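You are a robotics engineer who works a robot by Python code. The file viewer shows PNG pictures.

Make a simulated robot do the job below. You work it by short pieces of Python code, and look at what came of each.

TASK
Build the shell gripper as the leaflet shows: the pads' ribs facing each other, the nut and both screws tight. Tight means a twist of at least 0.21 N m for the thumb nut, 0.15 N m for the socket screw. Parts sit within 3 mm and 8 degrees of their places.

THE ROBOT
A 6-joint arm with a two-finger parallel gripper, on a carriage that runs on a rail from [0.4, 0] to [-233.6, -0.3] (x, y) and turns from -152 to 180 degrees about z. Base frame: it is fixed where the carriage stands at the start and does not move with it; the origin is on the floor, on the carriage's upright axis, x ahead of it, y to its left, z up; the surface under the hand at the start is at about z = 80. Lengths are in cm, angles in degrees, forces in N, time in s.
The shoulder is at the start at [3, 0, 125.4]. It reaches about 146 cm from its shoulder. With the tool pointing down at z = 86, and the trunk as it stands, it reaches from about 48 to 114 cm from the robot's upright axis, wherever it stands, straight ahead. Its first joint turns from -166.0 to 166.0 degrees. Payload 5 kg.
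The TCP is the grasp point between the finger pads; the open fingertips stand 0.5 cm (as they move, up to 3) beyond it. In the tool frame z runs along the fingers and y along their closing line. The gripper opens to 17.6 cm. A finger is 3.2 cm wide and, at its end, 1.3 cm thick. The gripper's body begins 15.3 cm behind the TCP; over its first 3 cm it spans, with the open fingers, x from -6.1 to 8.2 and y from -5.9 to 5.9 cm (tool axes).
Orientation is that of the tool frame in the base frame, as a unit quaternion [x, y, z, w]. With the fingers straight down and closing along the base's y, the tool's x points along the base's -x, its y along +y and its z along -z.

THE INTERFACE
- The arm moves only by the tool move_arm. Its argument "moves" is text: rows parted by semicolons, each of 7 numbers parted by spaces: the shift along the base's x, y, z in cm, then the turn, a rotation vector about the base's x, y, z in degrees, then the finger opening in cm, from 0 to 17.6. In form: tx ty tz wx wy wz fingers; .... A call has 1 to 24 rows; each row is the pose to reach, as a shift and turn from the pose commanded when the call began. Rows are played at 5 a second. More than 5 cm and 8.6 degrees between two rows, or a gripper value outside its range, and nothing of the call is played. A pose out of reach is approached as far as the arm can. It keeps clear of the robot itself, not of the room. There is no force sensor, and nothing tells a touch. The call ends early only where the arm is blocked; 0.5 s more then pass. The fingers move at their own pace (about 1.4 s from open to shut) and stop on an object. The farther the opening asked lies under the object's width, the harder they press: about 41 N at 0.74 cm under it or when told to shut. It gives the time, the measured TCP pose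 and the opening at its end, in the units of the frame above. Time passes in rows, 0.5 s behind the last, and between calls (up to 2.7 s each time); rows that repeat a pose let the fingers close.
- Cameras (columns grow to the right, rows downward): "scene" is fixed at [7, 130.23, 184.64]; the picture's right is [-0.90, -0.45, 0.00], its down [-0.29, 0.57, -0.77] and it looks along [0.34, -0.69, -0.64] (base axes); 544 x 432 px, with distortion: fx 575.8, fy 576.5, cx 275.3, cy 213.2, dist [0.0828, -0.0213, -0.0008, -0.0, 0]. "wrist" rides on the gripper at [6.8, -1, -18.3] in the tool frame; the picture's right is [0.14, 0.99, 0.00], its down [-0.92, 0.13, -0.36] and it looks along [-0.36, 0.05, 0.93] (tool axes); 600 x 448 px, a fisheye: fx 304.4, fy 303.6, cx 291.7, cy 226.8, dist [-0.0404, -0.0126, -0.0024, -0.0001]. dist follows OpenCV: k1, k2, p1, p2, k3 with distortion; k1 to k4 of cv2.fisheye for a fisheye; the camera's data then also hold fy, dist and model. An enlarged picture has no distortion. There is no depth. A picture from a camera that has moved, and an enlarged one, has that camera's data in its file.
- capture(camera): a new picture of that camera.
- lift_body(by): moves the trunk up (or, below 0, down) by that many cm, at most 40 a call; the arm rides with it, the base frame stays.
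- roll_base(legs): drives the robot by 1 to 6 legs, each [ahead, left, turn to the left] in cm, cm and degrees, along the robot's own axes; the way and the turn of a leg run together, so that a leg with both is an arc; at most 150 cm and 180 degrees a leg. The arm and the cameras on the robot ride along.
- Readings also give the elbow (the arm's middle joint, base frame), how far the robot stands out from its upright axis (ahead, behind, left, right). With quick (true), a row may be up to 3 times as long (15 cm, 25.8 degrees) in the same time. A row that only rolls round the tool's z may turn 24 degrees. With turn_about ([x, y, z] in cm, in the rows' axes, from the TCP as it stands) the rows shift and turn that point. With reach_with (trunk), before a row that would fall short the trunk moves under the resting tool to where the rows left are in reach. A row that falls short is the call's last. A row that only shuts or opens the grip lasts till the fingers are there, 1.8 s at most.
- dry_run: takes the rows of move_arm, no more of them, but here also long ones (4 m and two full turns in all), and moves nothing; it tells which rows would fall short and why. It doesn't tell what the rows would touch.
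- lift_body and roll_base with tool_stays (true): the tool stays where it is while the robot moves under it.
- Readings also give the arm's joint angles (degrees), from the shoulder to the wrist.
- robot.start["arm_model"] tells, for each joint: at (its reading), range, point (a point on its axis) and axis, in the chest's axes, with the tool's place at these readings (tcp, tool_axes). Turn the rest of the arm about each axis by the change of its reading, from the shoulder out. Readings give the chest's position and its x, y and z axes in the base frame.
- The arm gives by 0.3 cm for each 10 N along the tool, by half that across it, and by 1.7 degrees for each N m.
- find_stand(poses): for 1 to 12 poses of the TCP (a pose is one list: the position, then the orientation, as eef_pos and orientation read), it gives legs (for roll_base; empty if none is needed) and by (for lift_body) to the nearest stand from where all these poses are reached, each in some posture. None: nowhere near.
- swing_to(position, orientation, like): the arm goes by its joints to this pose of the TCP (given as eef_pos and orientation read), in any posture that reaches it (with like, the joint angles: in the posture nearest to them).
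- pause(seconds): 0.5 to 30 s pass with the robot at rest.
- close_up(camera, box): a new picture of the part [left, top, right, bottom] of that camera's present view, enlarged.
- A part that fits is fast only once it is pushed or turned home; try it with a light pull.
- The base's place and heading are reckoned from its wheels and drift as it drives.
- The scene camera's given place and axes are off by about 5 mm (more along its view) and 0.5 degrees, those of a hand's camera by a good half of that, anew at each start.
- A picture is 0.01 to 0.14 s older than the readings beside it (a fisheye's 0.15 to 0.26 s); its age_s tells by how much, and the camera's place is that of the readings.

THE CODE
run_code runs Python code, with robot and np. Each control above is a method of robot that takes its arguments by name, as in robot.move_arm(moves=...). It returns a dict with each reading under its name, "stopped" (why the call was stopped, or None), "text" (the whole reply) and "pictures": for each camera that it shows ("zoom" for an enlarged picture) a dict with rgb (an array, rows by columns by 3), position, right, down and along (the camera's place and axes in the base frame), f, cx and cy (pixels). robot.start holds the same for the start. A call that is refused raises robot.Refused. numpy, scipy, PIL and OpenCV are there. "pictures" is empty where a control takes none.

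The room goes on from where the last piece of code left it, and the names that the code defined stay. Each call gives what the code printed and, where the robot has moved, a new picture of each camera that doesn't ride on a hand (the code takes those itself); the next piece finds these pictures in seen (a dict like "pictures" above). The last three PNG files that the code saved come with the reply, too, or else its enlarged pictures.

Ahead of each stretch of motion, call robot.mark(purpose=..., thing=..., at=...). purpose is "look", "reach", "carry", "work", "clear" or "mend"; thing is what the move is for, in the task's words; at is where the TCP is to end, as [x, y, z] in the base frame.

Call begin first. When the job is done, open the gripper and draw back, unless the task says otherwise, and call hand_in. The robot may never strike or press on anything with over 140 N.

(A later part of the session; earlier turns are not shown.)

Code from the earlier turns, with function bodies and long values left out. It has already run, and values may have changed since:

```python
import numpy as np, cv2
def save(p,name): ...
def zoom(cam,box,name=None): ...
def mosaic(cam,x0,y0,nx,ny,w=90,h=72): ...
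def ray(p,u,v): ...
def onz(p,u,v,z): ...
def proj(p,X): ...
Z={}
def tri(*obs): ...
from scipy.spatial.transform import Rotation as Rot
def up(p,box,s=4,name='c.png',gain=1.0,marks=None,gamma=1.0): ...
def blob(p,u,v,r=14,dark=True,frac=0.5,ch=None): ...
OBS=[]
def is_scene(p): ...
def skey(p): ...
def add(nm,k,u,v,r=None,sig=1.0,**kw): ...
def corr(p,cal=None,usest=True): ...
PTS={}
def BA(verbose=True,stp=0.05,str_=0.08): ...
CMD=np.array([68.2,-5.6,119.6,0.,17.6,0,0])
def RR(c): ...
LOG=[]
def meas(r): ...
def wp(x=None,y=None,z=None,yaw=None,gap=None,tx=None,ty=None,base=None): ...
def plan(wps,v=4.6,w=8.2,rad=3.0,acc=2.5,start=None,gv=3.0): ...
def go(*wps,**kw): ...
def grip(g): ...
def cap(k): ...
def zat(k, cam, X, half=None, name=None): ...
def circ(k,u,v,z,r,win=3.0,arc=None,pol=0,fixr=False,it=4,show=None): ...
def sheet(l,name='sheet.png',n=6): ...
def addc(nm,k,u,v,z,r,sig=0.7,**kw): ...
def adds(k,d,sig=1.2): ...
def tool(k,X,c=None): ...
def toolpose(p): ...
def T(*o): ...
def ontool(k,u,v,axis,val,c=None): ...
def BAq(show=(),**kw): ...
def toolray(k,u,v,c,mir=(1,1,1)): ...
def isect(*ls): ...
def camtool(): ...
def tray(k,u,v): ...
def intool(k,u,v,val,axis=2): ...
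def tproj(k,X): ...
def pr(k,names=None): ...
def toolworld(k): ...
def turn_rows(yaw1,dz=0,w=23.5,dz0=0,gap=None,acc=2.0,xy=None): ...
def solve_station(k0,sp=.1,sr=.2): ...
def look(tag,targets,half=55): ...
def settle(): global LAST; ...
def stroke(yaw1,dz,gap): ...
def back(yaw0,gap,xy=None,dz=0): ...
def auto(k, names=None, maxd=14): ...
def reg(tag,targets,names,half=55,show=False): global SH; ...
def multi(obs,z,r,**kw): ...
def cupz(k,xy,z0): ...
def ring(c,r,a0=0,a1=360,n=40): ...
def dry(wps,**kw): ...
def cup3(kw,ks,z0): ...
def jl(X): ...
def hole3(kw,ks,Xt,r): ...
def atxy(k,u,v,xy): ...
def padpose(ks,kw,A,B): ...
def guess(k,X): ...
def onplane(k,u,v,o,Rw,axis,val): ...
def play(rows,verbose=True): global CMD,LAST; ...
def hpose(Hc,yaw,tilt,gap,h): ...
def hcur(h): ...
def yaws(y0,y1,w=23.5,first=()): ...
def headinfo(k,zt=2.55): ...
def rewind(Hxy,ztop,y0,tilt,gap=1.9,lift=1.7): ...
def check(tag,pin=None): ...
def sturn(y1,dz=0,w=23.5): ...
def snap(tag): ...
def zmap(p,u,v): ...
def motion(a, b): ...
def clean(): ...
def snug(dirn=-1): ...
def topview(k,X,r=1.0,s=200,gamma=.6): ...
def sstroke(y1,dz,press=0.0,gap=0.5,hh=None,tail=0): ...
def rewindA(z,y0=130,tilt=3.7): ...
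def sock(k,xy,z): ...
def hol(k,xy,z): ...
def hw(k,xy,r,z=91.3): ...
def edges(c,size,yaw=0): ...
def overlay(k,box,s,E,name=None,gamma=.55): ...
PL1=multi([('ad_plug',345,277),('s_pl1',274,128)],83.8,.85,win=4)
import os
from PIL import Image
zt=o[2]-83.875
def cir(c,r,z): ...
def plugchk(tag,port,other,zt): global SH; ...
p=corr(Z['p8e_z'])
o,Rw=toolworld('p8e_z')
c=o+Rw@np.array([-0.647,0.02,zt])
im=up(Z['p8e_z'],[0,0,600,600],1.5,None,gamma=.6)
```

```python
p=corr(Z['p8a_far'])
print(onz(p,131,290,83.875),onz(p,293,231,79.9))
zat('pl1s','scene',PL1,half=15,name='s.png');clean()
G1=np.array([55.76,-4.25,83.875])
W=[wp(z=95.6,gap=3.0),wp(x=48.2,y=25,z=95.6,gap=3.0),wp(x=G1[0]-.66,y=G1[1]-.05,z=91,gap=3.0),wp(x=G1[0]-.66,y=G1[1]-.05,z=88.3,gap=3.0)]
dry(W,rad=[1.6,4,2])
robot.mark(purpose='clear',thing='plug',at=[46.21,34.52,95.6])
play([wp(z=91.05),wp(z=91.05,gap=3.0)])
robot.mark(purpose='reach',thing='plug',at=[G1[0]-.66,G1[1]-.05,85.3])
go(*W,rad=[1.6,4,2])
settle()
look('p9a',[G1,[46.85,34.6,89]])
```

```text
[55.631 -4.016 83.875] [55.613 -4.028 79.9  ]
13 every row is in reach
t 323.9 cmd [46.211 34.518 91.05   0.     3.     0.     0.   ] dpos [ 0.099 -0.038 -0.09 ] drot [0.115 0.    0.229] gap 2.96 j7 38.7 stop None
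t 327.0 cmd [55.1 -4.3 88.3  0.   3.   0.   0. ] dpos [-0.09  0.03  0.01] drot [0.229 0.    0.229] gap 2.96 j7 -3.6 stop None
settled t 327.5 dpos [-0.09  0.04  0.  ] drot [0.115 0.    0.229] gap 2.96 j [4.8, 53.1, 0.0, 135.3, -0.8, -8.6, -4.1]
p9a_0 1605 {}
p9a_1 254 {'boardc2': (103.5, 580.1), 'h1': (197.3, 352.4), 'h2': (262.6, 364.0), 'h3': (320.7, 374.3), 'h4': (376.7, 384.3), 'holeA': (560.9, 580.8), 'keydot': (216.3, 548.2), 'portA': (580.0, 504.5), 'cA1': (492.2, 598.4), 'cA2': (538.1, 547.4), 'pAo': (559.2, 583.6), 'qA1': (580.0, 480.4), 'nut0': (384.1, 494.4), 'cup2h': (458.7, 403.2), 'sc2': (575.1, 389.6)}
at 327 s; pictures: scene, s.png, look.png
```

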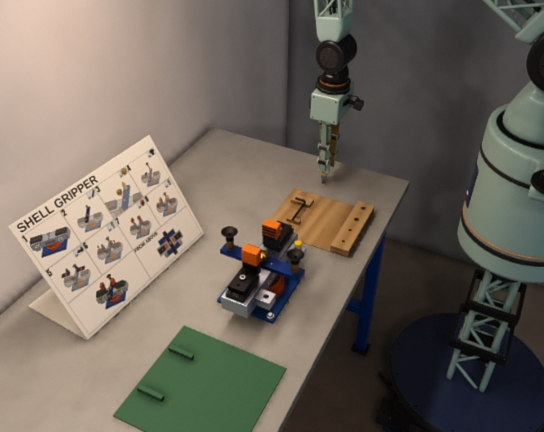

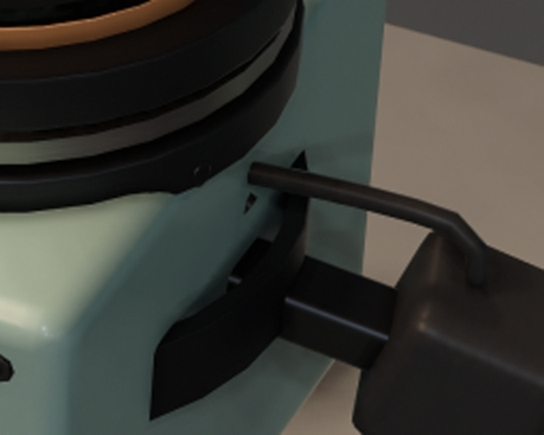

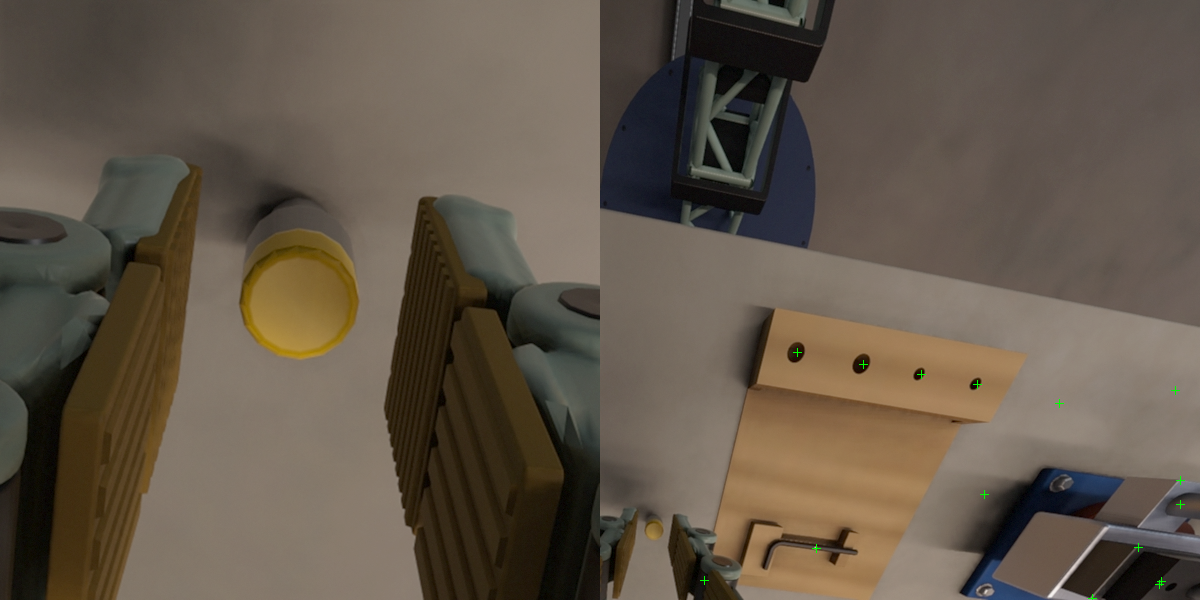

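```python
os.remove('s.png');os.remove('look.png')
SH=[]
o,Rw=toolworld('p9a_0');print(o)
cc,x=circ('p9a_0',299,301,83.875,0.89,win=5,arc=(-100,100),show=SH);print(cc,x)
q=intool('p9a_0',*cc,o[2]-83.875);print(q)
zat('pA_s','scene',[46.85,34.6,89],half=15,name='s.png');clean()
dx=-q[0]-0.65; dy=q[1]-0.03
print(dx,dy)
assert abs(dx)<.4 and abs(dy)<.4
robot.mark(purpose='reach',thing='plug',at=[CMD[0]+dx,CMD[1]+dy,85.3])
rows=plan([wp(x=CMD[0]+dx,y=CMD[1]+dy,z=85.3)],v=2.5)
play(rows+[wp(base=rows[-1],gap=1.0)])
settle()
look('p9b',[G1])
```

```text
[55.077 -4.4   88.167]
[298.426 301.361] [55.677 -4.247  0.884]
[-0.582  0.134  4.292]
-0.06825767959890039 0.10356878947852047
t 329.3 cmd [55.032 -4.196 85.3    0.     1.     0.     0.   ] dpos [ 0.188 -0.004 -0.16 ] drot [0.115 0.    0.229] gap 1.77 j7 -4.3 stop None
settled t 329.8 dpos [ 0.178 -0.004 -0.16 ] drot [0.115 0.    0.229] gap 1.77 j [4.6, 56.4, 0.0, 134.4, -0.6, -10.8, -4.3]
p9b_0 1610 {}
at 330 s; pictures: scene, s.png, look.png
```

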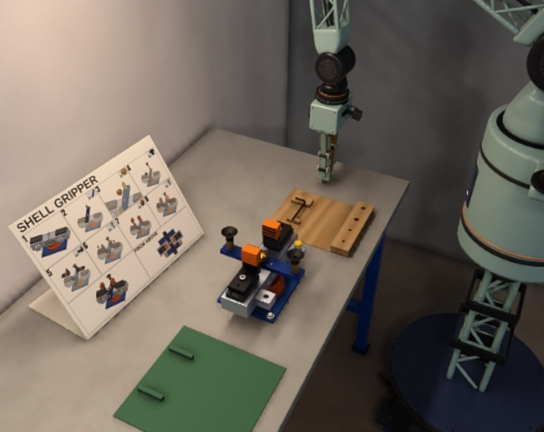

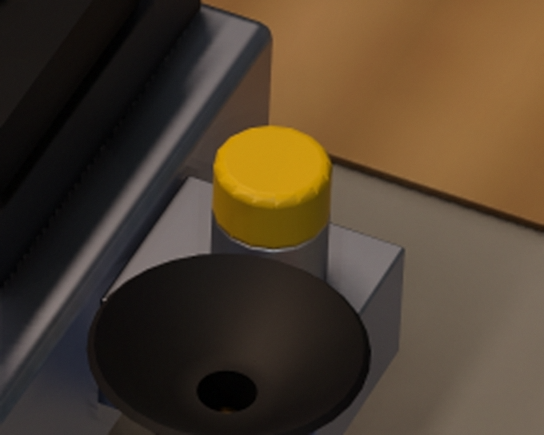

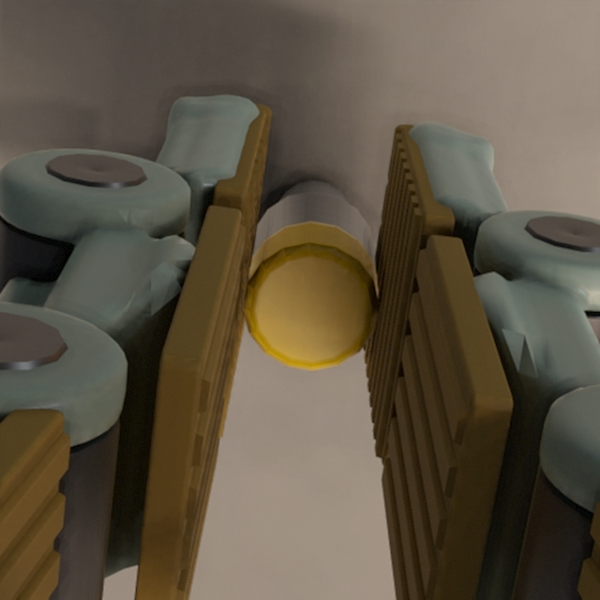

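```python
os.remove('s.png');os.remove('look.png')
SH=[]
o,Rw=toolworld('p9b_0');print(o)
cc,x=circ('p9b_0',311,306,83.875,0.89,win=5,arc=(-100,100),show=SH);print(cc,x)
zt2=o[2]-83.875
PT=intool('p9b_0',*cc,zt2);print(PT)
tx_=PTS['portB'][0]+PT[0]-0.01; ty_=PTS['portB'][1]-PT[1]-0.06
zh=87.75+0.55+4.05+zt2
print(tx_,ty_,zh)
W=[wp(z=90),wp(x=tx_,y=33,z=102),wp(x=tx_,y=ty_,z=102),wp(x=tx_,y=ty_,z=zh)]
dry(W,rad=[2,5,3])
robot.mark(purpose='carry',thing='plug',at=[tx_,ty_,90.15+zt2])
go(*W,rad=[2,5,3])
settle()
look('p9c',[[46.85,51.65,90.5],[46.85,34.6,88.5]])
zat('p9c_s','scene',[46.85,51.65,88.5],half=22,name='s.png');clean()
```

```text
[55.197 -4.16  85.212]
[311.072 305.608] [55.829 -4.128  0.891]
[-0.628  0.02   1.337]
46.20693817463521 51.5664849893494 93.68734178299952
18 every row is in reach
t 333.9 cmd [46.207 51.566 93.687  0.     1.     0.     0.   ] dpos [ 0.013  0.014 -0.077] drot [0.115 0.    0.115] gap 1.77 j7 50.0 stop None
settled t 334.4 dpos [ 0.033  0.054 -0.047] drot [0. 0. 0.] gap 1.77 j [-50.1, 49.8, 0.0, 117.4, -0.2, 12.7, 50.3]
p9c_0 1608 {'portB': (301.3, 245.6), 'cB2': (57.9, 466.1), 'qB1': (213.5, 134.5), 'qB2': (415.4, 160.6)}
p9c_1 884 {'holeA': (338.9, 534.5), 'portA': (391.5, 327.4), 'cA1': (206.1, 584.3), 'cA2': (175.8, 442.7), 'cA3': (478.4, 479.5), 'pAi': (391.4, 557.9), 'pAo': (239.3, 539.5), 'qA1': (325.2, 262.8), 'qA2': (443.5, 278.5), 'nut0': (295.3, 300.7), 'cup2h': (324.6, 46.0), 'sc2': (543.3, 10.5)}
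at 334 s; pictures: scene, look.png, s.png
```

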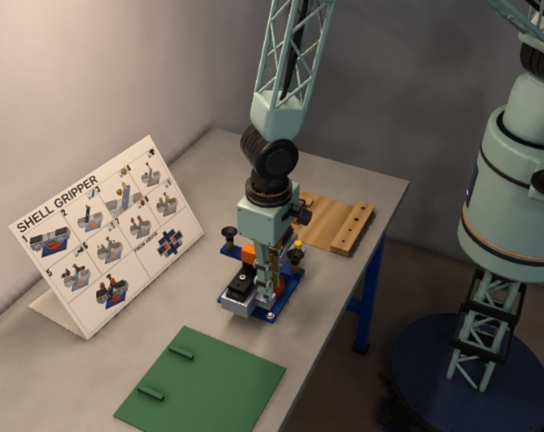

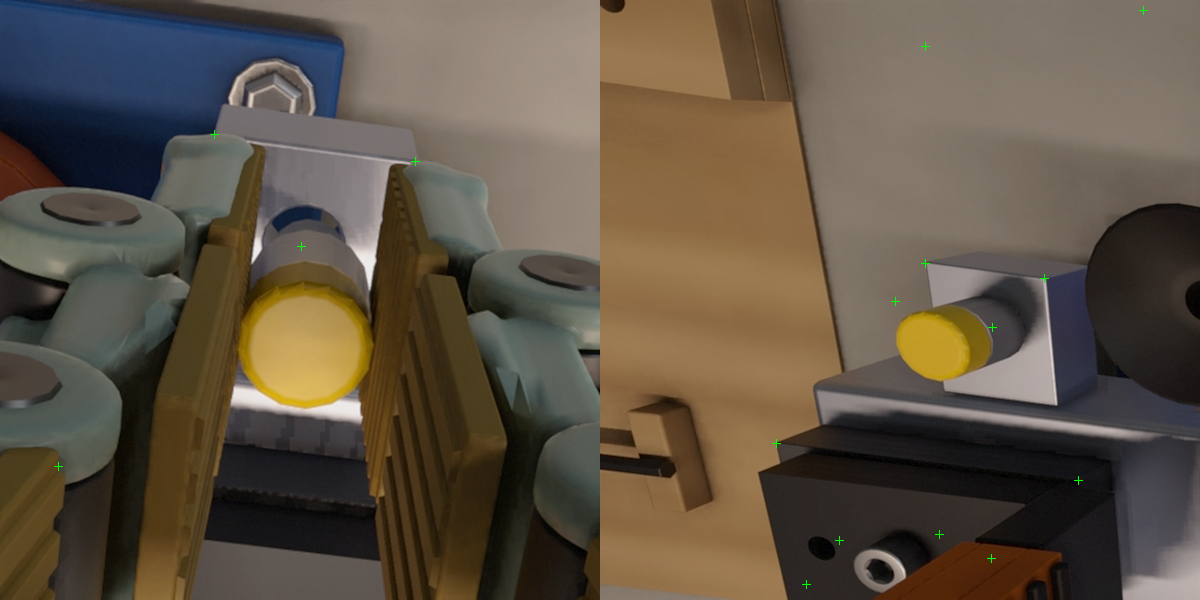

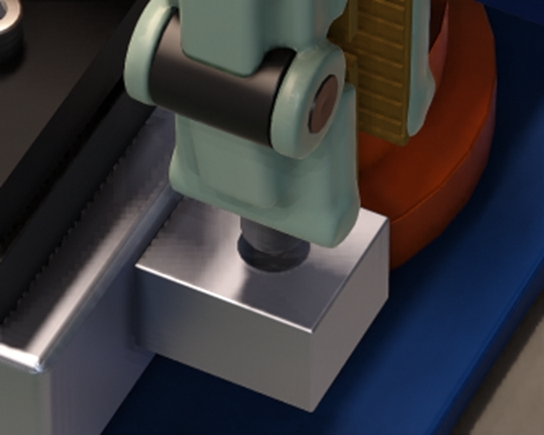

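```python
SH=[]
cc,x=circ('p9c_0',303,247,87.754,0.655,win=5,arc=(130,230),fixr=True,show=SH);print('portB',cc,x)
OBS.append(('portB','p9c_0',cc[0],cc[1],1.0))
OBS.append(('qA1','p9c_1',326.5,263.5,2.0));OBS.append(('qA2','p9c_1',444.0,278.5,2.0))
o,Rw=solve_station('p9c')
cc,x=circ('p9c_0',306,343,o[2]-zt2,0.89,win=5,arc=(-100,100),show=SH);print('cap',cc,x,intool('p9c_0',*cc,zt2))
p=corr(Z['p9c_0'])
P=intool('p9c_0',*cc,zt2)
bot=o+Rw@(P+[0,0,4.05]);print('stem bottom',bot,'minus port',bot-PTS['portB'])
im=up(Z['p9c_0'],[230,180,380,330],6,None,gamma=.7)
for C,col in [(cir(PTS['portB'],.655,87.752),(0,255,0)),(cir(bot,.6,bot[2]),(255,0,0)),(cir(bot,.89,bot[2]+1.75),(0,255,255))]:
    for u,v in proj(p,C): cv2.circle(im,(int((u-230+.5)*6),int((v-180+.5)*6)),2,col,-1)
Image.fromarray(im).save('c.png');sheet(SH);os.remove('look.png');os.remove('s.png')
zat('p9c_A','wrist',[46.85,34.6,88.5],half=20,name='a.png');clean()
```

```text
portB [304.798 245.394] [46.834 51.702  0.655]
station [ 0.014 -0.036 -0.033 -0.021 -0.011 -0.049] {'portB': 0.2, 'qA1': 0.4, 'qA2': 0.8}
tool [46.183 51.679 93.609] minus cmd [-0.024  0.113 -0.079] [-0.083 -0.146 -0.05 ]
cap [305.228 345.437] [46.83  51.701  0.882] [-0.644  0.016  1.337]
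stem bottom [46.841 51.686 88.223] minus port [-0.004  0.039  0.47 ]
at 334 s; pictures: c.png, sheet.png, a.png
```

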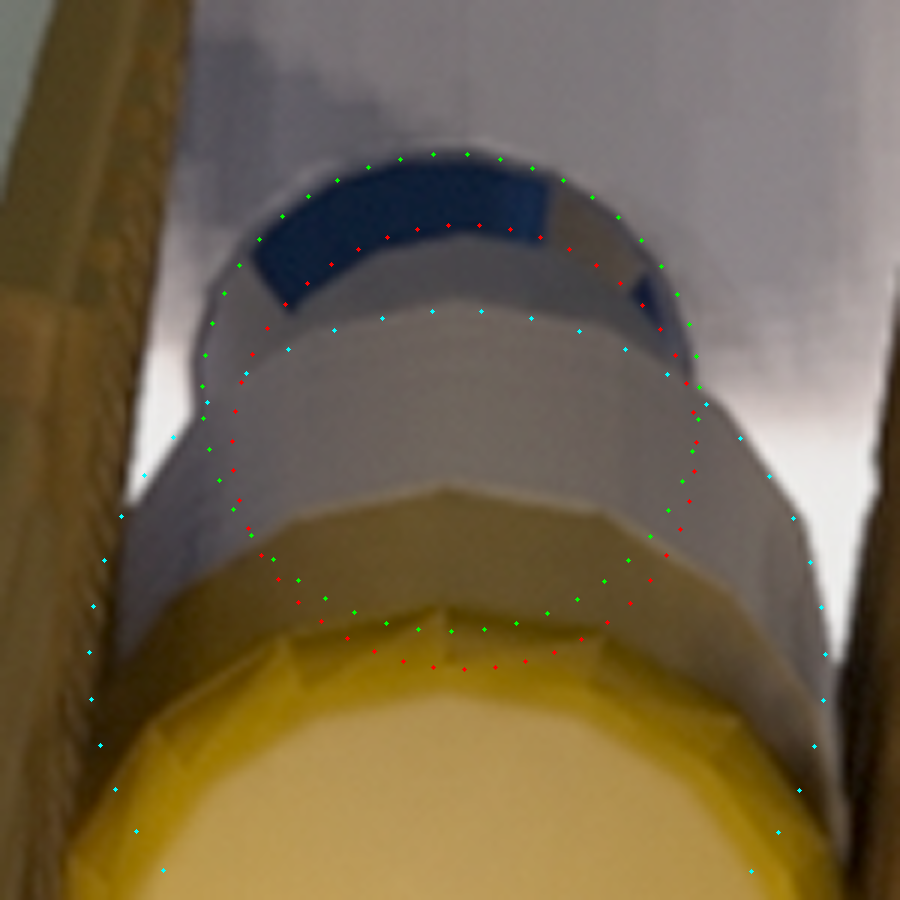

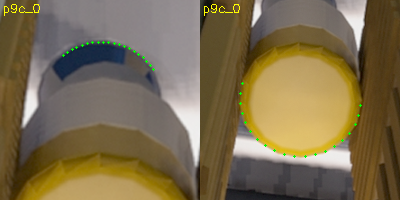

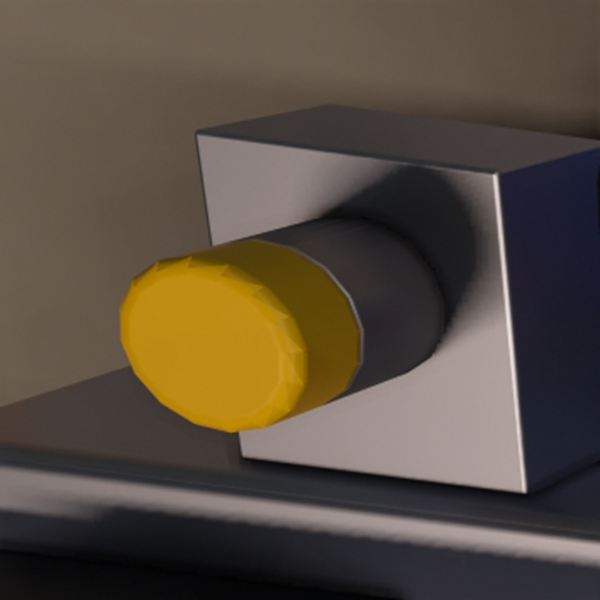

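```python
for f in ['c.png','sheet.png','a.png']: os.remove(f)
X_,Y_=CMD[0]-0.01,CMD[1]-0.045
robot.mark(purpose='carry',thing='plug',at=[X_,Y_,91.5])
play([wp(x=X_,y=Y_,z=z) for z in (93.45,93.1,92.75,92.35,91.95,91.55,91.2,90.95)])
settle()
zt=zt2
plugchk('p9d','portB','portA',zt2)
zat('p9d_s','scene',[46.85,51.65,88.5],half=18,name='s.png');clean()
```

```text
t 336.1 cmd [46.197 51.521 90.95   0.     1.     0.     0.   ] dpos [ 0.063 -0.061  0.44 ] drot [0.115 0.    0.   ] gap 1.77 j7 49.6 stop None
settled t 336.6 dpos [ 0.073 -0.071  0.43 ] drot [ 0.229  0.344 -0.115] gap 1.77 j [-49.9, 51.8, 0.0, 117.0, 2.3, 11.3, 47.6]
p9d_0 1614 {'portB': (298.5, 250.4), 'cB2': (33.2, 494.9), 'qB1': (202.4, 130.2), 'qB2': (423.4, 157.7)}
p9d_1 857 {'holeA': (315.9, 548.6), 'portA': (372.1, 328.7), 'cA2': (139.6, 452.8), 'cA3': (463.4, 490.1), 'pAi': (370.3, 574.2), 'pAo': (207.4, 555.7), 'qA1': (300.3, 260.7), 'qA2': (426.5, 276.8), 'nut0': (280.7, 299.0), 'cup2h': (307.6, 33.4)}
cap in tool [-0.647  0.017  1.337] [46.876 51.516  0.89 ]
at 337 s; pictures: scene, look.png, s.png
```

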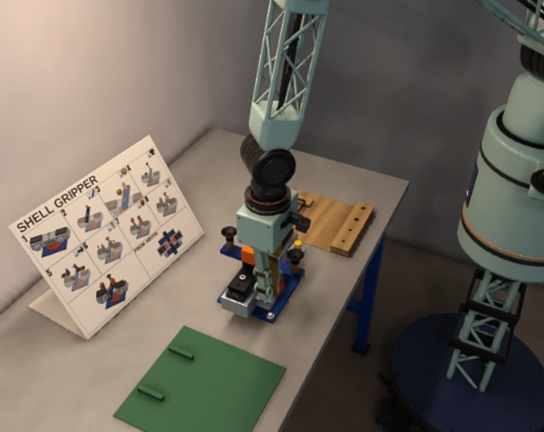

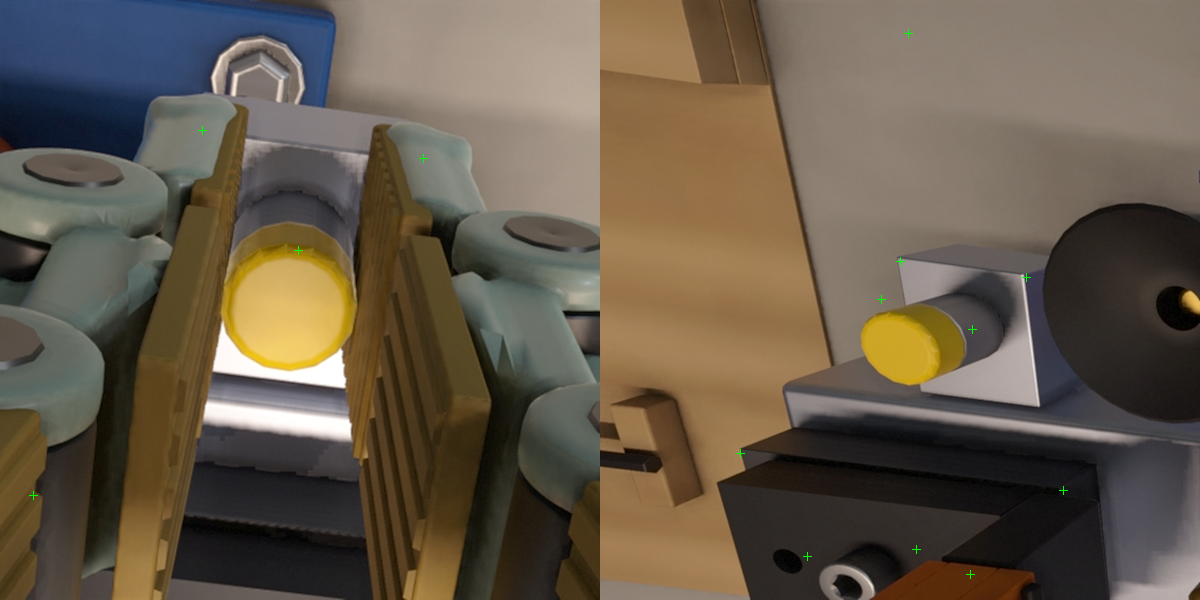

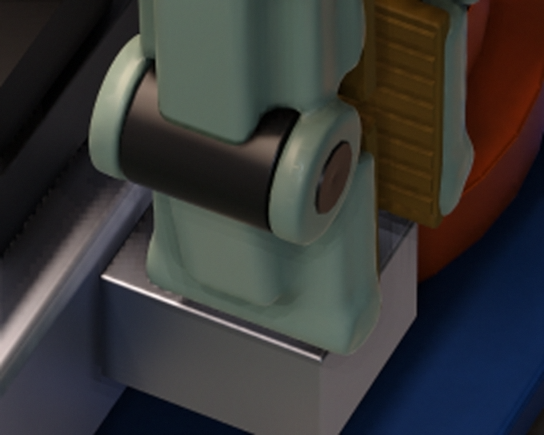

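```python
os.remove('look.png');os.remove('s.png')
W=[wp(z=102,gap=3.2),wp(x=50,y=43.1,z=112,gap=12)]
dry(W,rad=[3])
robot.mark(purpose='clear',thing='plug',at=[50,43.1,112])
play([wp(z=91.4),wp(z=91.4,gap=3.2)])
go(*W,rad=[3])
settle()
cap('fin');save(Z['fin'],'w.png')
zat('fin_w','wrist',[52.35,43.1,90],half=125,name='fw.png')
zat('fin_s','scene',[52.35,43.1,88],half=70,name='fs.png');clean()
```

```text
8 every row is in reach
t 337.5 cmd [46.197 51.521 91.4    0.     3.2    0.     0.   ] dpos [-0.107  0.159 -0.07 ] drot [0. 0. 0.] gap 3.18 j7 49.8 stop None
t 339.6 cmd [ 50.   43.1 112.    0.   12.    0.    0. ] dpos [-0.04  0.04 -0.02] drot [ 0.229 -0.115  0.   ] gap 12.0 j7 42.0 stop None
settled t 340.1 dpos [-0.03  0.04 -0.01] drot [ 0.115 -0.115  0.   ] gap 12.0 j [-42.5, 32.8, 0.0, 121.1, 0.1, 26.0, 42.5]
at 340 s; pictures: scene, w.png, fw.png, fs.png
```

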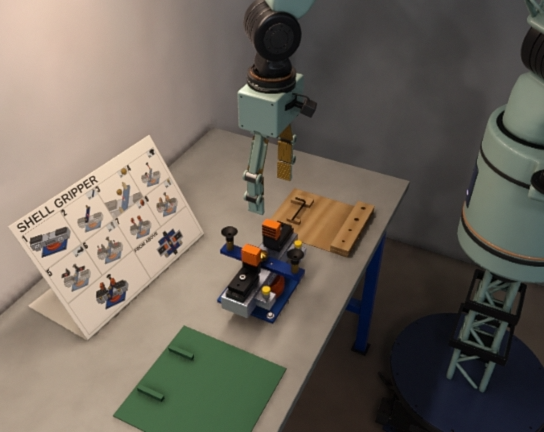

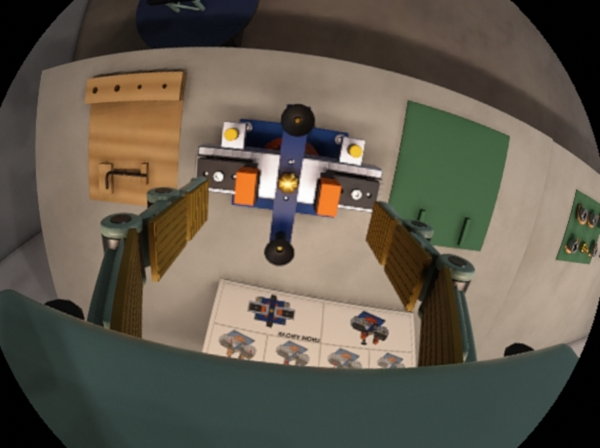

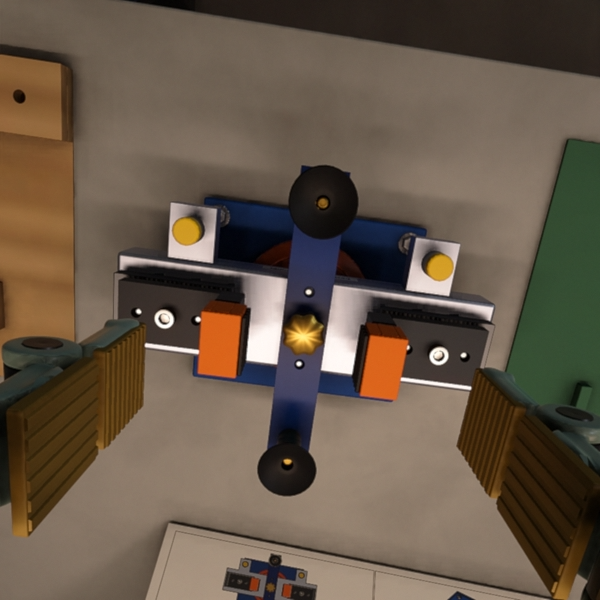

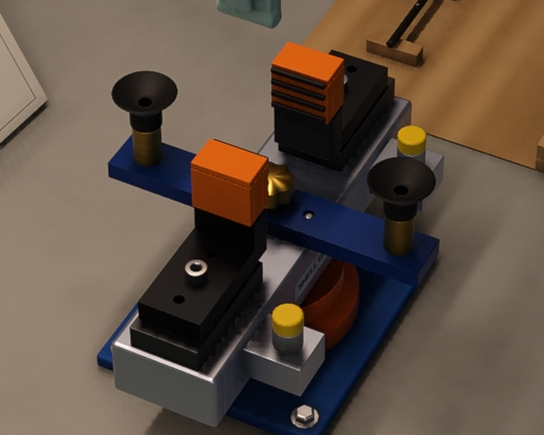

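```python
for f in ['w.png','fw.png','fs.png']: os.remove(f)
a=zoom('wrist',[240,280,310,350],None);b=zoom('wrist',[335,290,405,360],None);c=zoom('wrist',[530,185,600,275],None)
d=zoom('wrist',[225,140,355,240],None)
import cv2
def rs(p): 
    im=np.clip(255*(p['rgb']/255.)**.75,0,255).astype(np.uint8);return cv2.resize(im,(600,600))
sheet([rs(a)[::-1,::-1],rs(b)[::-1,::-1],rs(c),rs(d)],'cmp.png',n=2)
e=zoom('scene',[5,130,215,345],'leaf.png')
f=zoom('scene',[80,262,140,316],'leaf2.png');clean()
```

```text
at 340 s; pictures: cmp.png, leaf.png, leaf2.png
```

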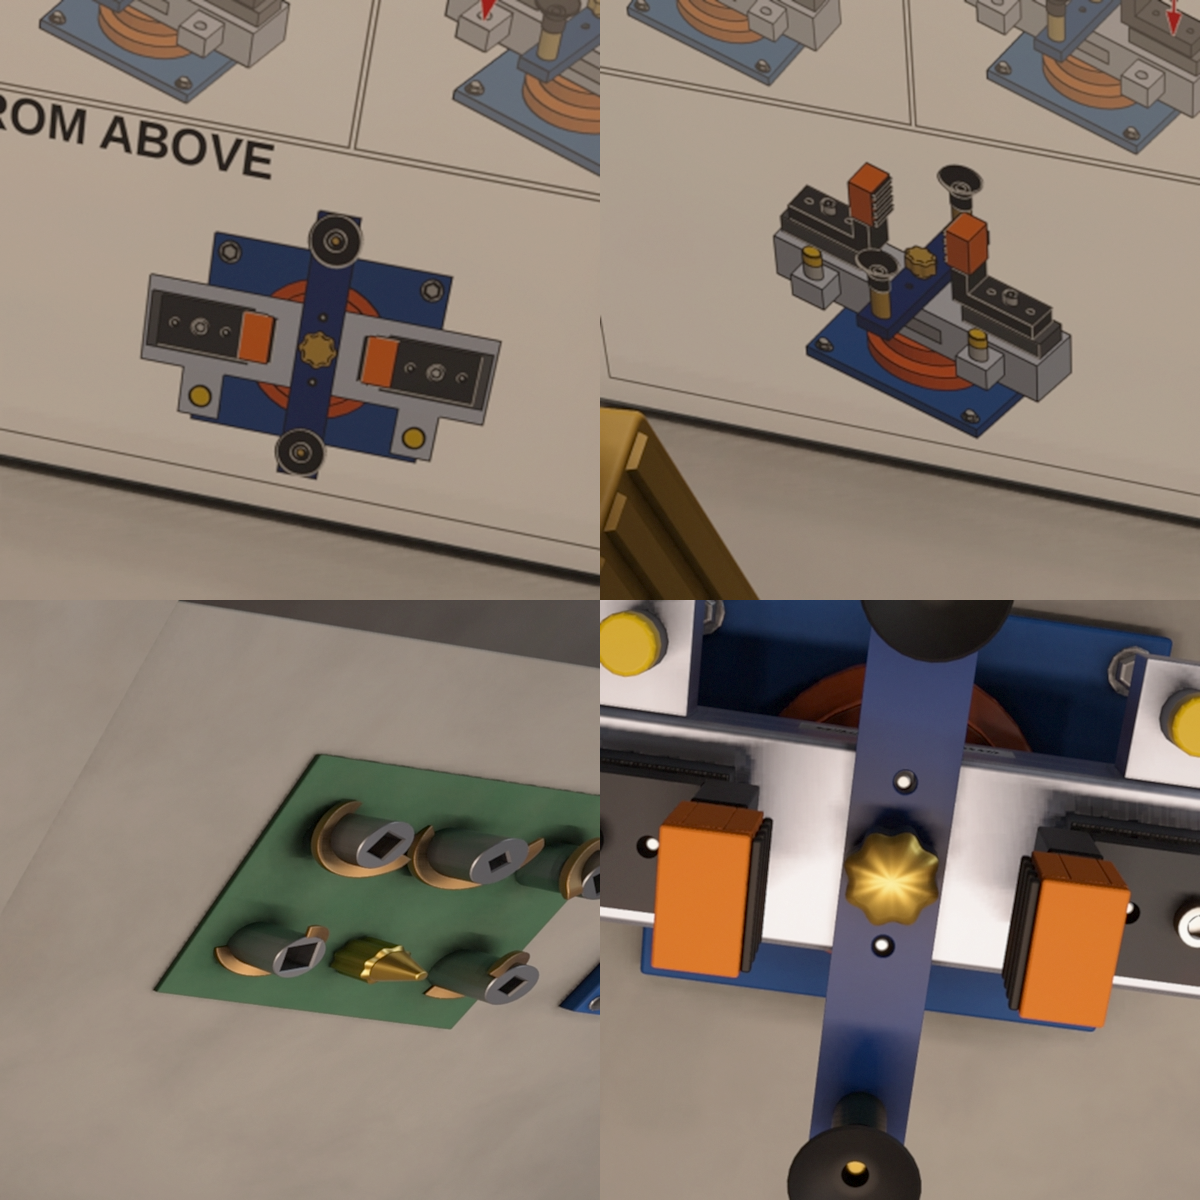

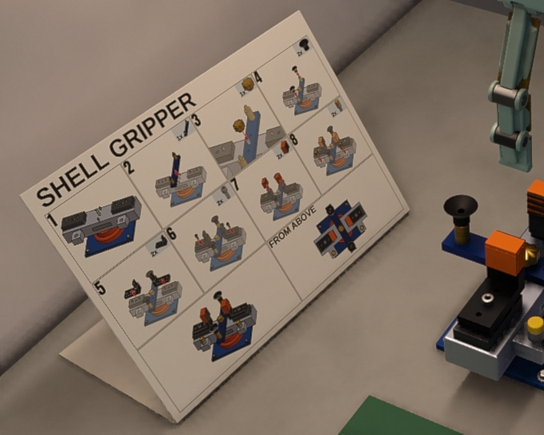

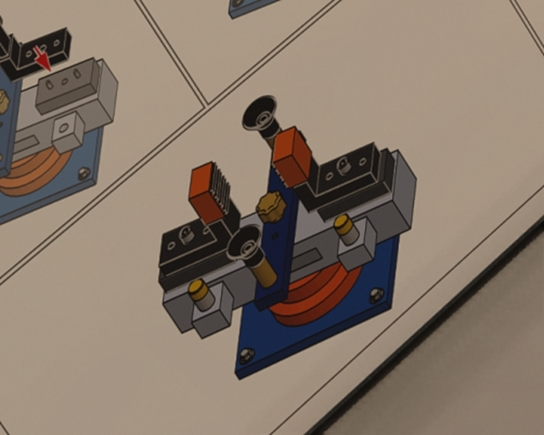

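```python
for f in ['cmp.png','leaf.png','leaf2.png']: os.remove(f)
ims=[]
for i,(X,h) in enumerate([([52.35,52.3,92],14),([52.35,48,95],20),([52.35,38.2,95],20),([46.85,51.65,88.5],14),([43.83,43.19,92.5],20),([60.9,43.1,92.5],20)]):
    zat(f'fs{i}','scene',X,half=h);ims.append(np.clip(255*(Z[f'fs{i}']['rgb']/255.)**.6,0,255).astype(np.uint8)[:435,:544])
ims=[cv2.resize(a,(544,435)) for a in ims]
sheet(ims,'fs.png',n=3)
ims=[]
for i,(X,h) in enumerate([([52.35,33.9,92],25),([52.35,52.3,92],25),([46.85,34.6,90],25),([46.85,51.65,90],25)]):
    zat(f'fw{i}','wrist',X,half=h);ims.append(np.clip(255*(Z[f'fw{i}']['rgb']/255.)**.6,0,255).astype(np.uint8))
sheet(ims,'fw.png',n=2);clean()
```

```text
at 340 s; pictures: fs.png, fw.png
```

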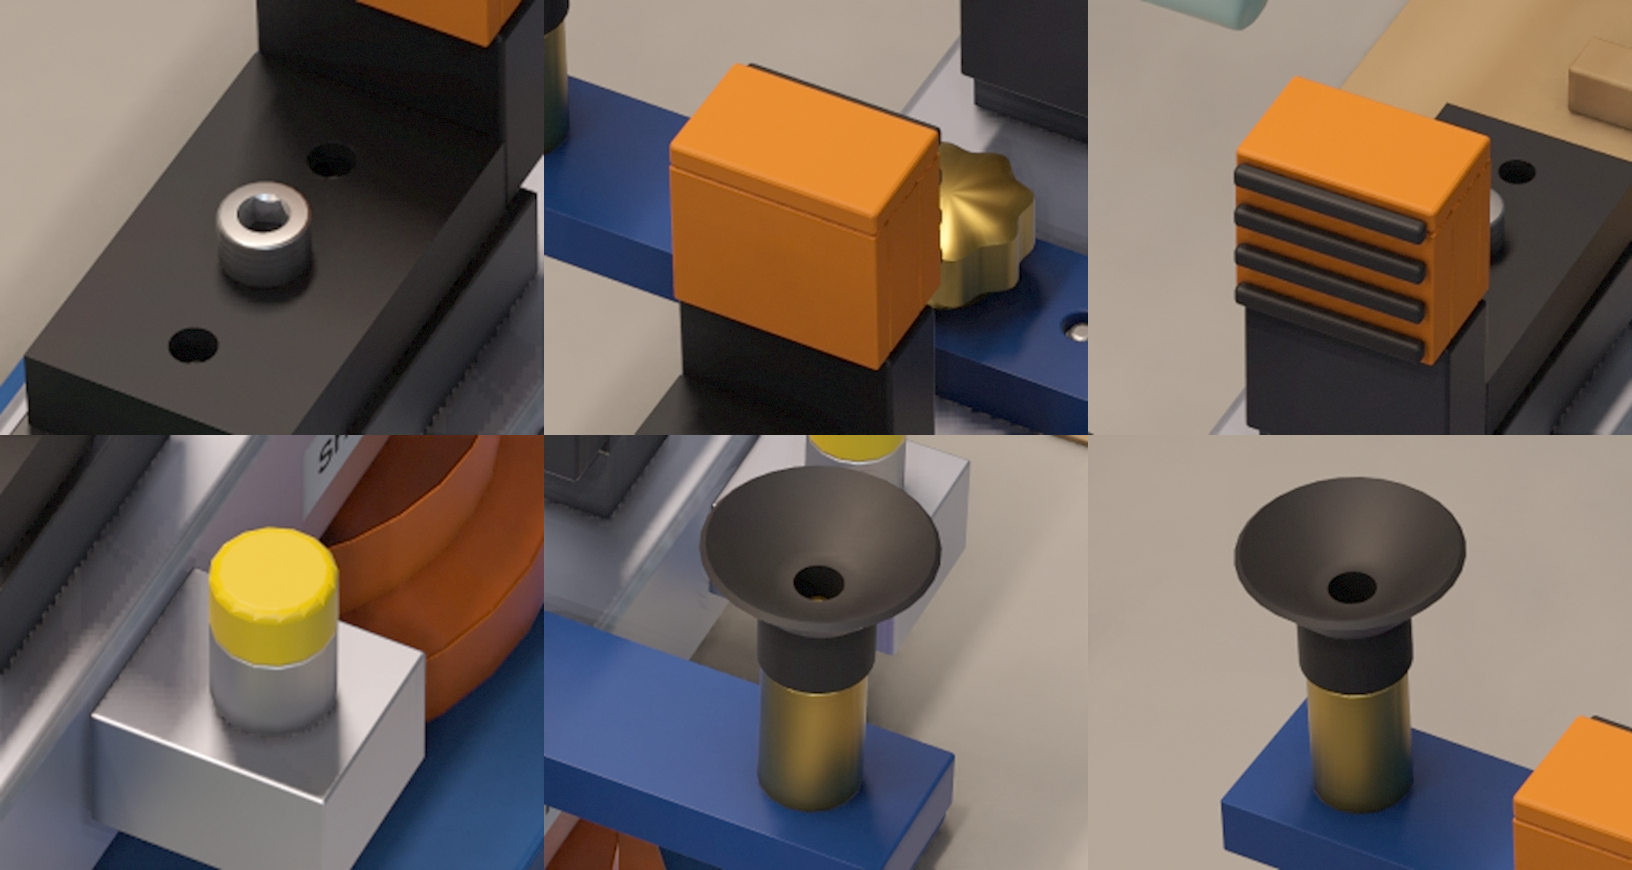

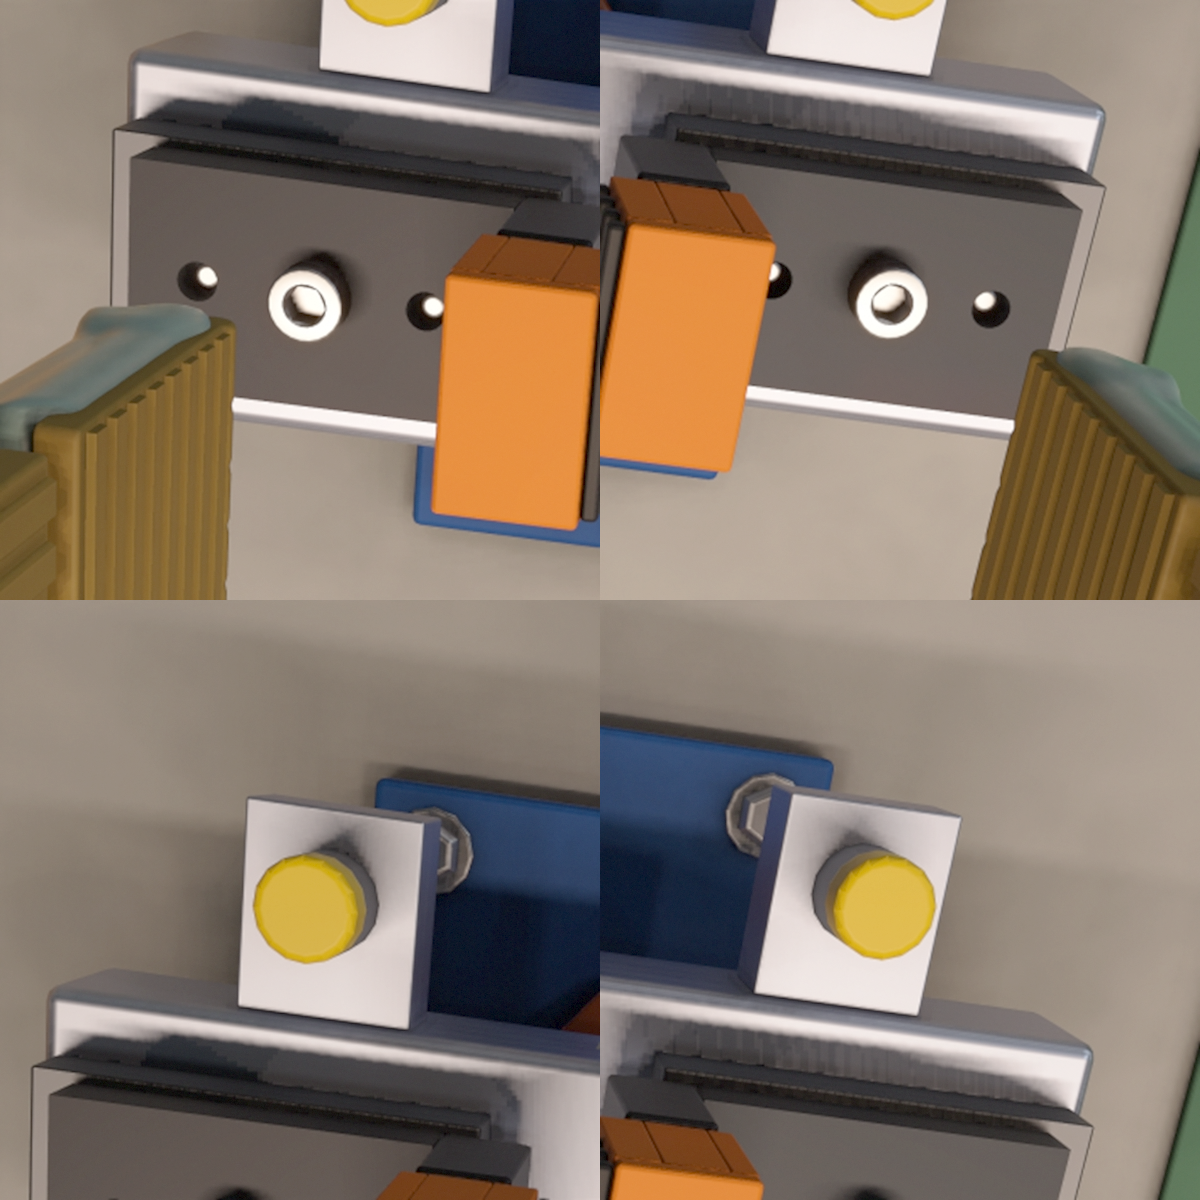

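```python
for f in ['fs.png','fw.png']: os.remove(f)
for c,r in LOG:
    if abs(c[0]-52.35)<2 and (abs(c[1]-33.9)<2 or abs(c[1]-52.3)<2) and 93.5<c[2]<96 :
        q=Rot.from_quat(r['orientation']);e=(q*RR(c).inv()).as_rotvec(degrees=True)
        print(r['time'],np.round(c,2),'gap',r['finger_gap'],'dz',round(r['eef_pos'][2]-c[2],2),'eyaw',round(e[2],2),'j7',r['joint angles'][-1])
```

```text
112.4 [52.33 51.3  94.5  90.    3.1   0.    0.  ] gap 4.01 dz -0.07 eyaw 0.16 j7 -44.0
122.3 [52.3 34.9 94.6 90.   3.1  0.   0. ] gap 4.0 dz -0.13 eyaw -0.24 j7 -53.1
134.9 [ 52.14  52.24  95.   180.     0.5    0.     0.  ] gap 1.15 dz 0.2 eyaw 0.0 j7 -132.3
139.7 [  52.23   52.25   94.85 -122.      0.5    -2.5     0.  ] gap 1.12 dz 0.24 eyaw 0.15 j7 172.6
145.4 [ 52.3   52.39  95.14 180.     1.9   -3.5    0.  ] gap 1.82 dz -0.09 eyaw 0.23 j7 -126.7
150.6 [  52.3    52.39   94.98 -120.      0.5    -3.5     0.  ] gap 1.15 dz -0.03 eyaw -0.01 j7 171.7
156.3 [ 52.3   52.4   95.02 180.     1.9   -3.8    0.  ] gap 1.91 dz -0.02 eyaw -0.11 j7 -125.5
160.7 [  52.3    52.4    94.92 -120.      0.5    -3.8     0.  ] gap 1.15 dz -0.08 eyaw 0.3 j7 171.7
166.3 [ 52.3   52.4   94.92 180.     1.9   -3.8    0.  ] gap 1.87 dz -0.06 eyaw 0.0 j7 -125.9
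170.7 [  52.3    52.4    94.81 -120.      0.5    -3.8     0.  ] gap 1.16 dz -0.0 eyaw 0.04 j7 172.6
176.3 [ 52.3   52.4   94.79 180.     1.9   -3.8    0.  ] gap 1.87 dz 0.02 eyaw -0.0 j7 -125.9
178.2 [ 52.3   52.4   94.77 120.     0.5   -3.8    0.  ] gap 1.16 dz 0.01 eyaw 0.09 j7 -67.1
180.6 [52.3  52.4  94.74 20.    0.5  -3.8   0.  ] gap 1.16 dz 0.02 eyaw 0.17 j7 34.5
182.8 [ 52.3   52.4   94.72 -65.     0.5   -3.8    0.  ] gap 1.16 dz -0.02 eyaw 0.15 j7 116.7
184.8 [  52.3    52.4    94.71 -120.      0.5    -3.8     0.  ] gap 1.32 dz -0.0 eyaw 0.4 j7 172.7
185.8 [  52.3    52.4    94.71 -120.      1.9    -3.8     0.  ] gap 1.91 dz -0.01 eyaw 0.15 j7 173.2
188.8 [ 52.31  52.26  94.52 -70.6    1.9   -0.     0.  ] gap 1.91 dz 0.01 eyaw -0.02 j7 117.5
191.8 [ 52.33  52.26  94.52 -94.     0.5    0.     0.  ] gap 1.16 dz -0.06 eyaw 0.11 j7 140.5
192.9 [ 52.33  52.26  94.52 -94.     2.6    0.     0.  ] gap 2.57 dz -0.09 eyaw 0.03 j7 140.7
195.3 [  52.35   52.26   94.52 -105.4     0.5     0.      0.  ] gap 1.21 dz 0.01 eyaw 0.45 j7 151.6
196.4 [  52.35   52.26   94.52 -105.4     2.6     0.      0.  ] gap 2.61 dz -0.08 eyaw -0.13 j7 152.3
209.3 [ 52.35  33.84  94.95 180.     0.5    0.     0.  ] gap 1.16 dz -0.05 eyaw -0.11 j7 -144.6
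214.1 [  52.33   33.7    94.77 -120.      0.5     3.      0.  ] gap 1.1 dz 0.07 eyaw -0.12 j7 109.9
220.0 [ 52.34  33.64  95.07 180.     1.9    3.7    0.  ] gap 1.87 dz 0.09 eyaw -0.23 j7 -173.6
226.1 [  52.33   33.66   94.88 -172.      0.5     3.7     0.  ] gap 0.01 dz 0.28 eyaw -0.32 j7 152.8
232.6 [ 52.26  33.65  94.73 130.     1.9    3.7    0.  ] gap 1.84 dz 0.08 eyaw 0.21 j7 -147.8
233.5 [ 52.26  33.65  94.73 130.     0.5    3.7    0.  ] gap 1.16 dz 0.13 eyaw 0.05 j7 -148.0
237.9 [  52.26   33.65   94.63 -170.      0.5     3.7     0.  ] gap 1.16 dz 0.2 eyaw -0.37 j7 144.1
243.6 [ 52.24  33.69  94.61 130.     2.     3.7    0.  ] gap 1.96 dz -0.09 eyaw -0.09 j7 -149.0
249.0 [  52.24   33.69   94.53 -170.      0.5     3.7     0.  ] gap 1.14 dz -0.01 eyaw -0.48 j7 144.4
252.7 [ 52.3   33.83  94.5  -58.     2.     0.     0.  ] gap 1.96 dz 0.0 eyaw 0.1 j7 90.4
255.9 [  52.41   33.83   94.5  -122.4     0.5     0.      0.  ] gap 1.15 dz -0.01 eyaw 0.14 j7 160.6
258.4 [ 52.3   33.83  94.5  -62.4    1.9    0.     0.  ] gap 1.87 dz -0.04 eyaw 0.14 j7 97.8
260.9 [  52.37   33.84   94.5  -100.8     0.5     0.      0.  ] gap 1.12 dz 0.0 eyaw 0.41 j7 135.0
263.3 [  52.41   33.82   94.5  -126.2     0.5     0.      0.  ] gap 1.17 dz -0.04 eyaw 0.2 j7 159.0
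264.4 [  52.41   33.82   94.5  -126.2     1.9     0.      0.  ] gap 1.9 dz -0.15 eyaw 0.1 j7 160.5
265.7 [ 52.3   33.83  94.5  -66.2    1.9    0.     0.  ] gap 1.9 dz -0.11 eyaw 0.12 j7 100.8
268.3 [  52.37   33.84   94.5  -104.6     0.5     0.      0.  ] gap 1.17 dz -0.06 eyaw 0.31 j7 138.5
270.5 [  52.4    33.82   94.5  -128.      0.5     0.      0.  ] gap 1.17 dz 0.01 eyaw 0.21 j7 161.6
271.7 [  52.4    33.82   94.5  -128.      1.9     0.      0.  ] gap 1.87 dz -0.1 eyaw 0.1 j7 160.6
273.1 [ 52.3   33.83  94.5  -66.     1.9    0.     0.  ] gap 1.87 dz -0.09 eyaw 0.08 j7 100.2
275.6 [ 52.35  33.84  94.5  -95.4    0.5    0.     0.  ] gap 1.21 dz 0.05 eyaw 0.29 j7 125.9
278.0 [  52.4    33.82   94.5  -127.8     0.5     0.      0.  ] gap 1.3 dz 0.0 eyaw 0.11 j7 165.8
279.1 [  52.4    33.82   94.5  -127.8     1.9     0.      0.  ] gap 1.88 dz -0.04 eyaw -0.25 j7 163.4
at 340 s; pictures: none, as the robot has not moved
```

```python
a=zoom('scene',[66,208,120,262],None);b=zoom('scene',[125,168,179,222],None);c=zoom('scene',[98,190,152,244],None);d=zoom('scene',[84,165,138,219],None)
sheet([rs(a),rs(c),rs(b),rs(d)],'cmp.png',n=2);clean()
```

```text
at 340 s; pictures: cmp.png
```

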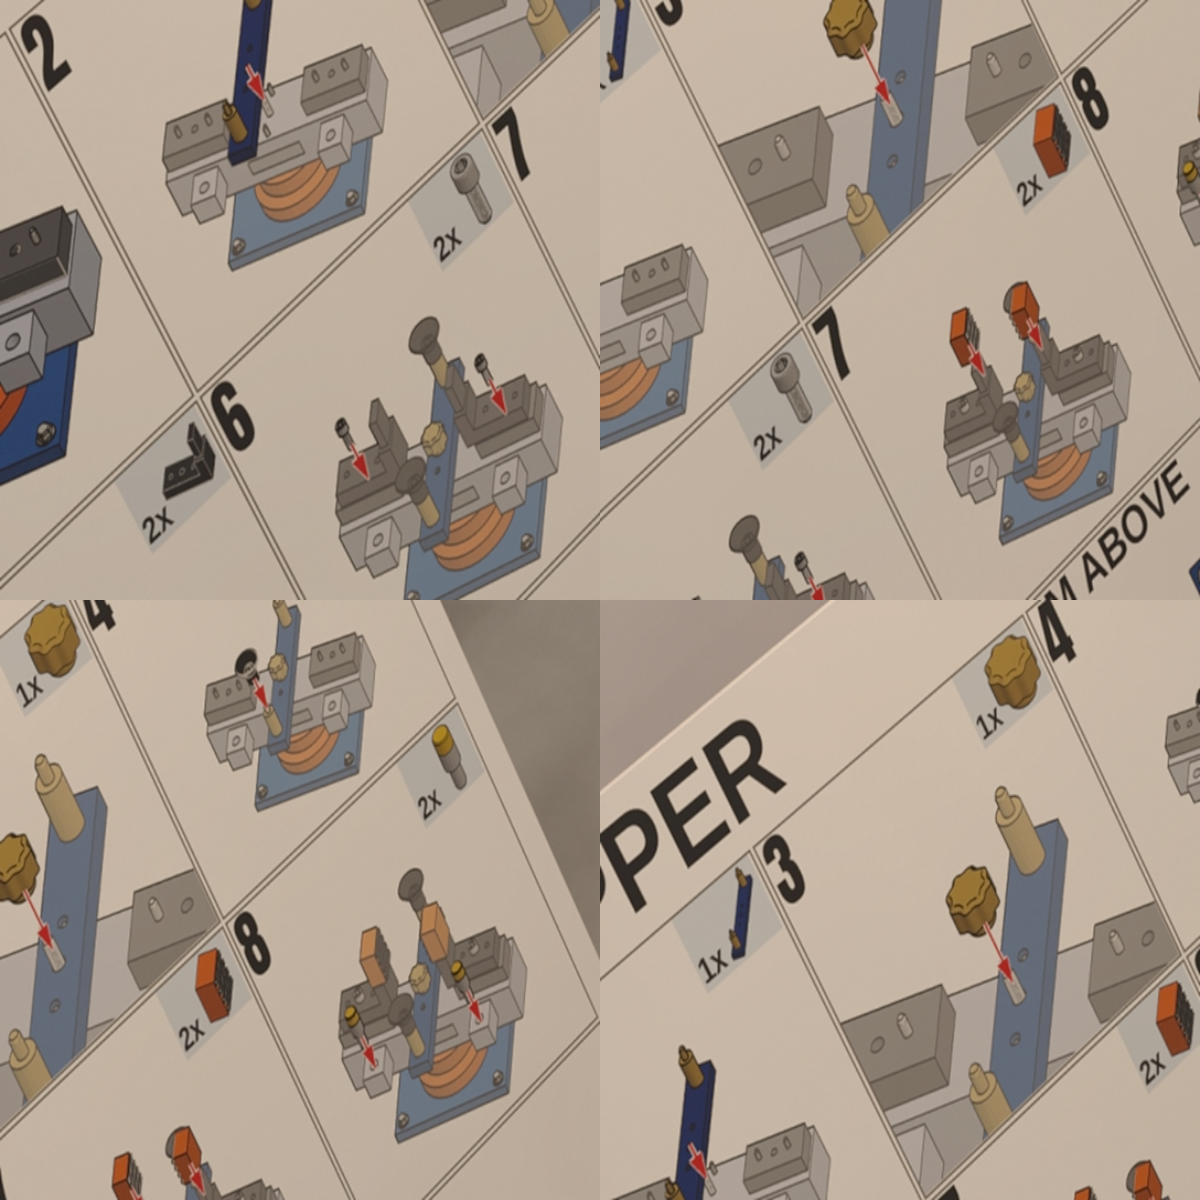

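Request:
hand_in()

```text
Handed in.
```

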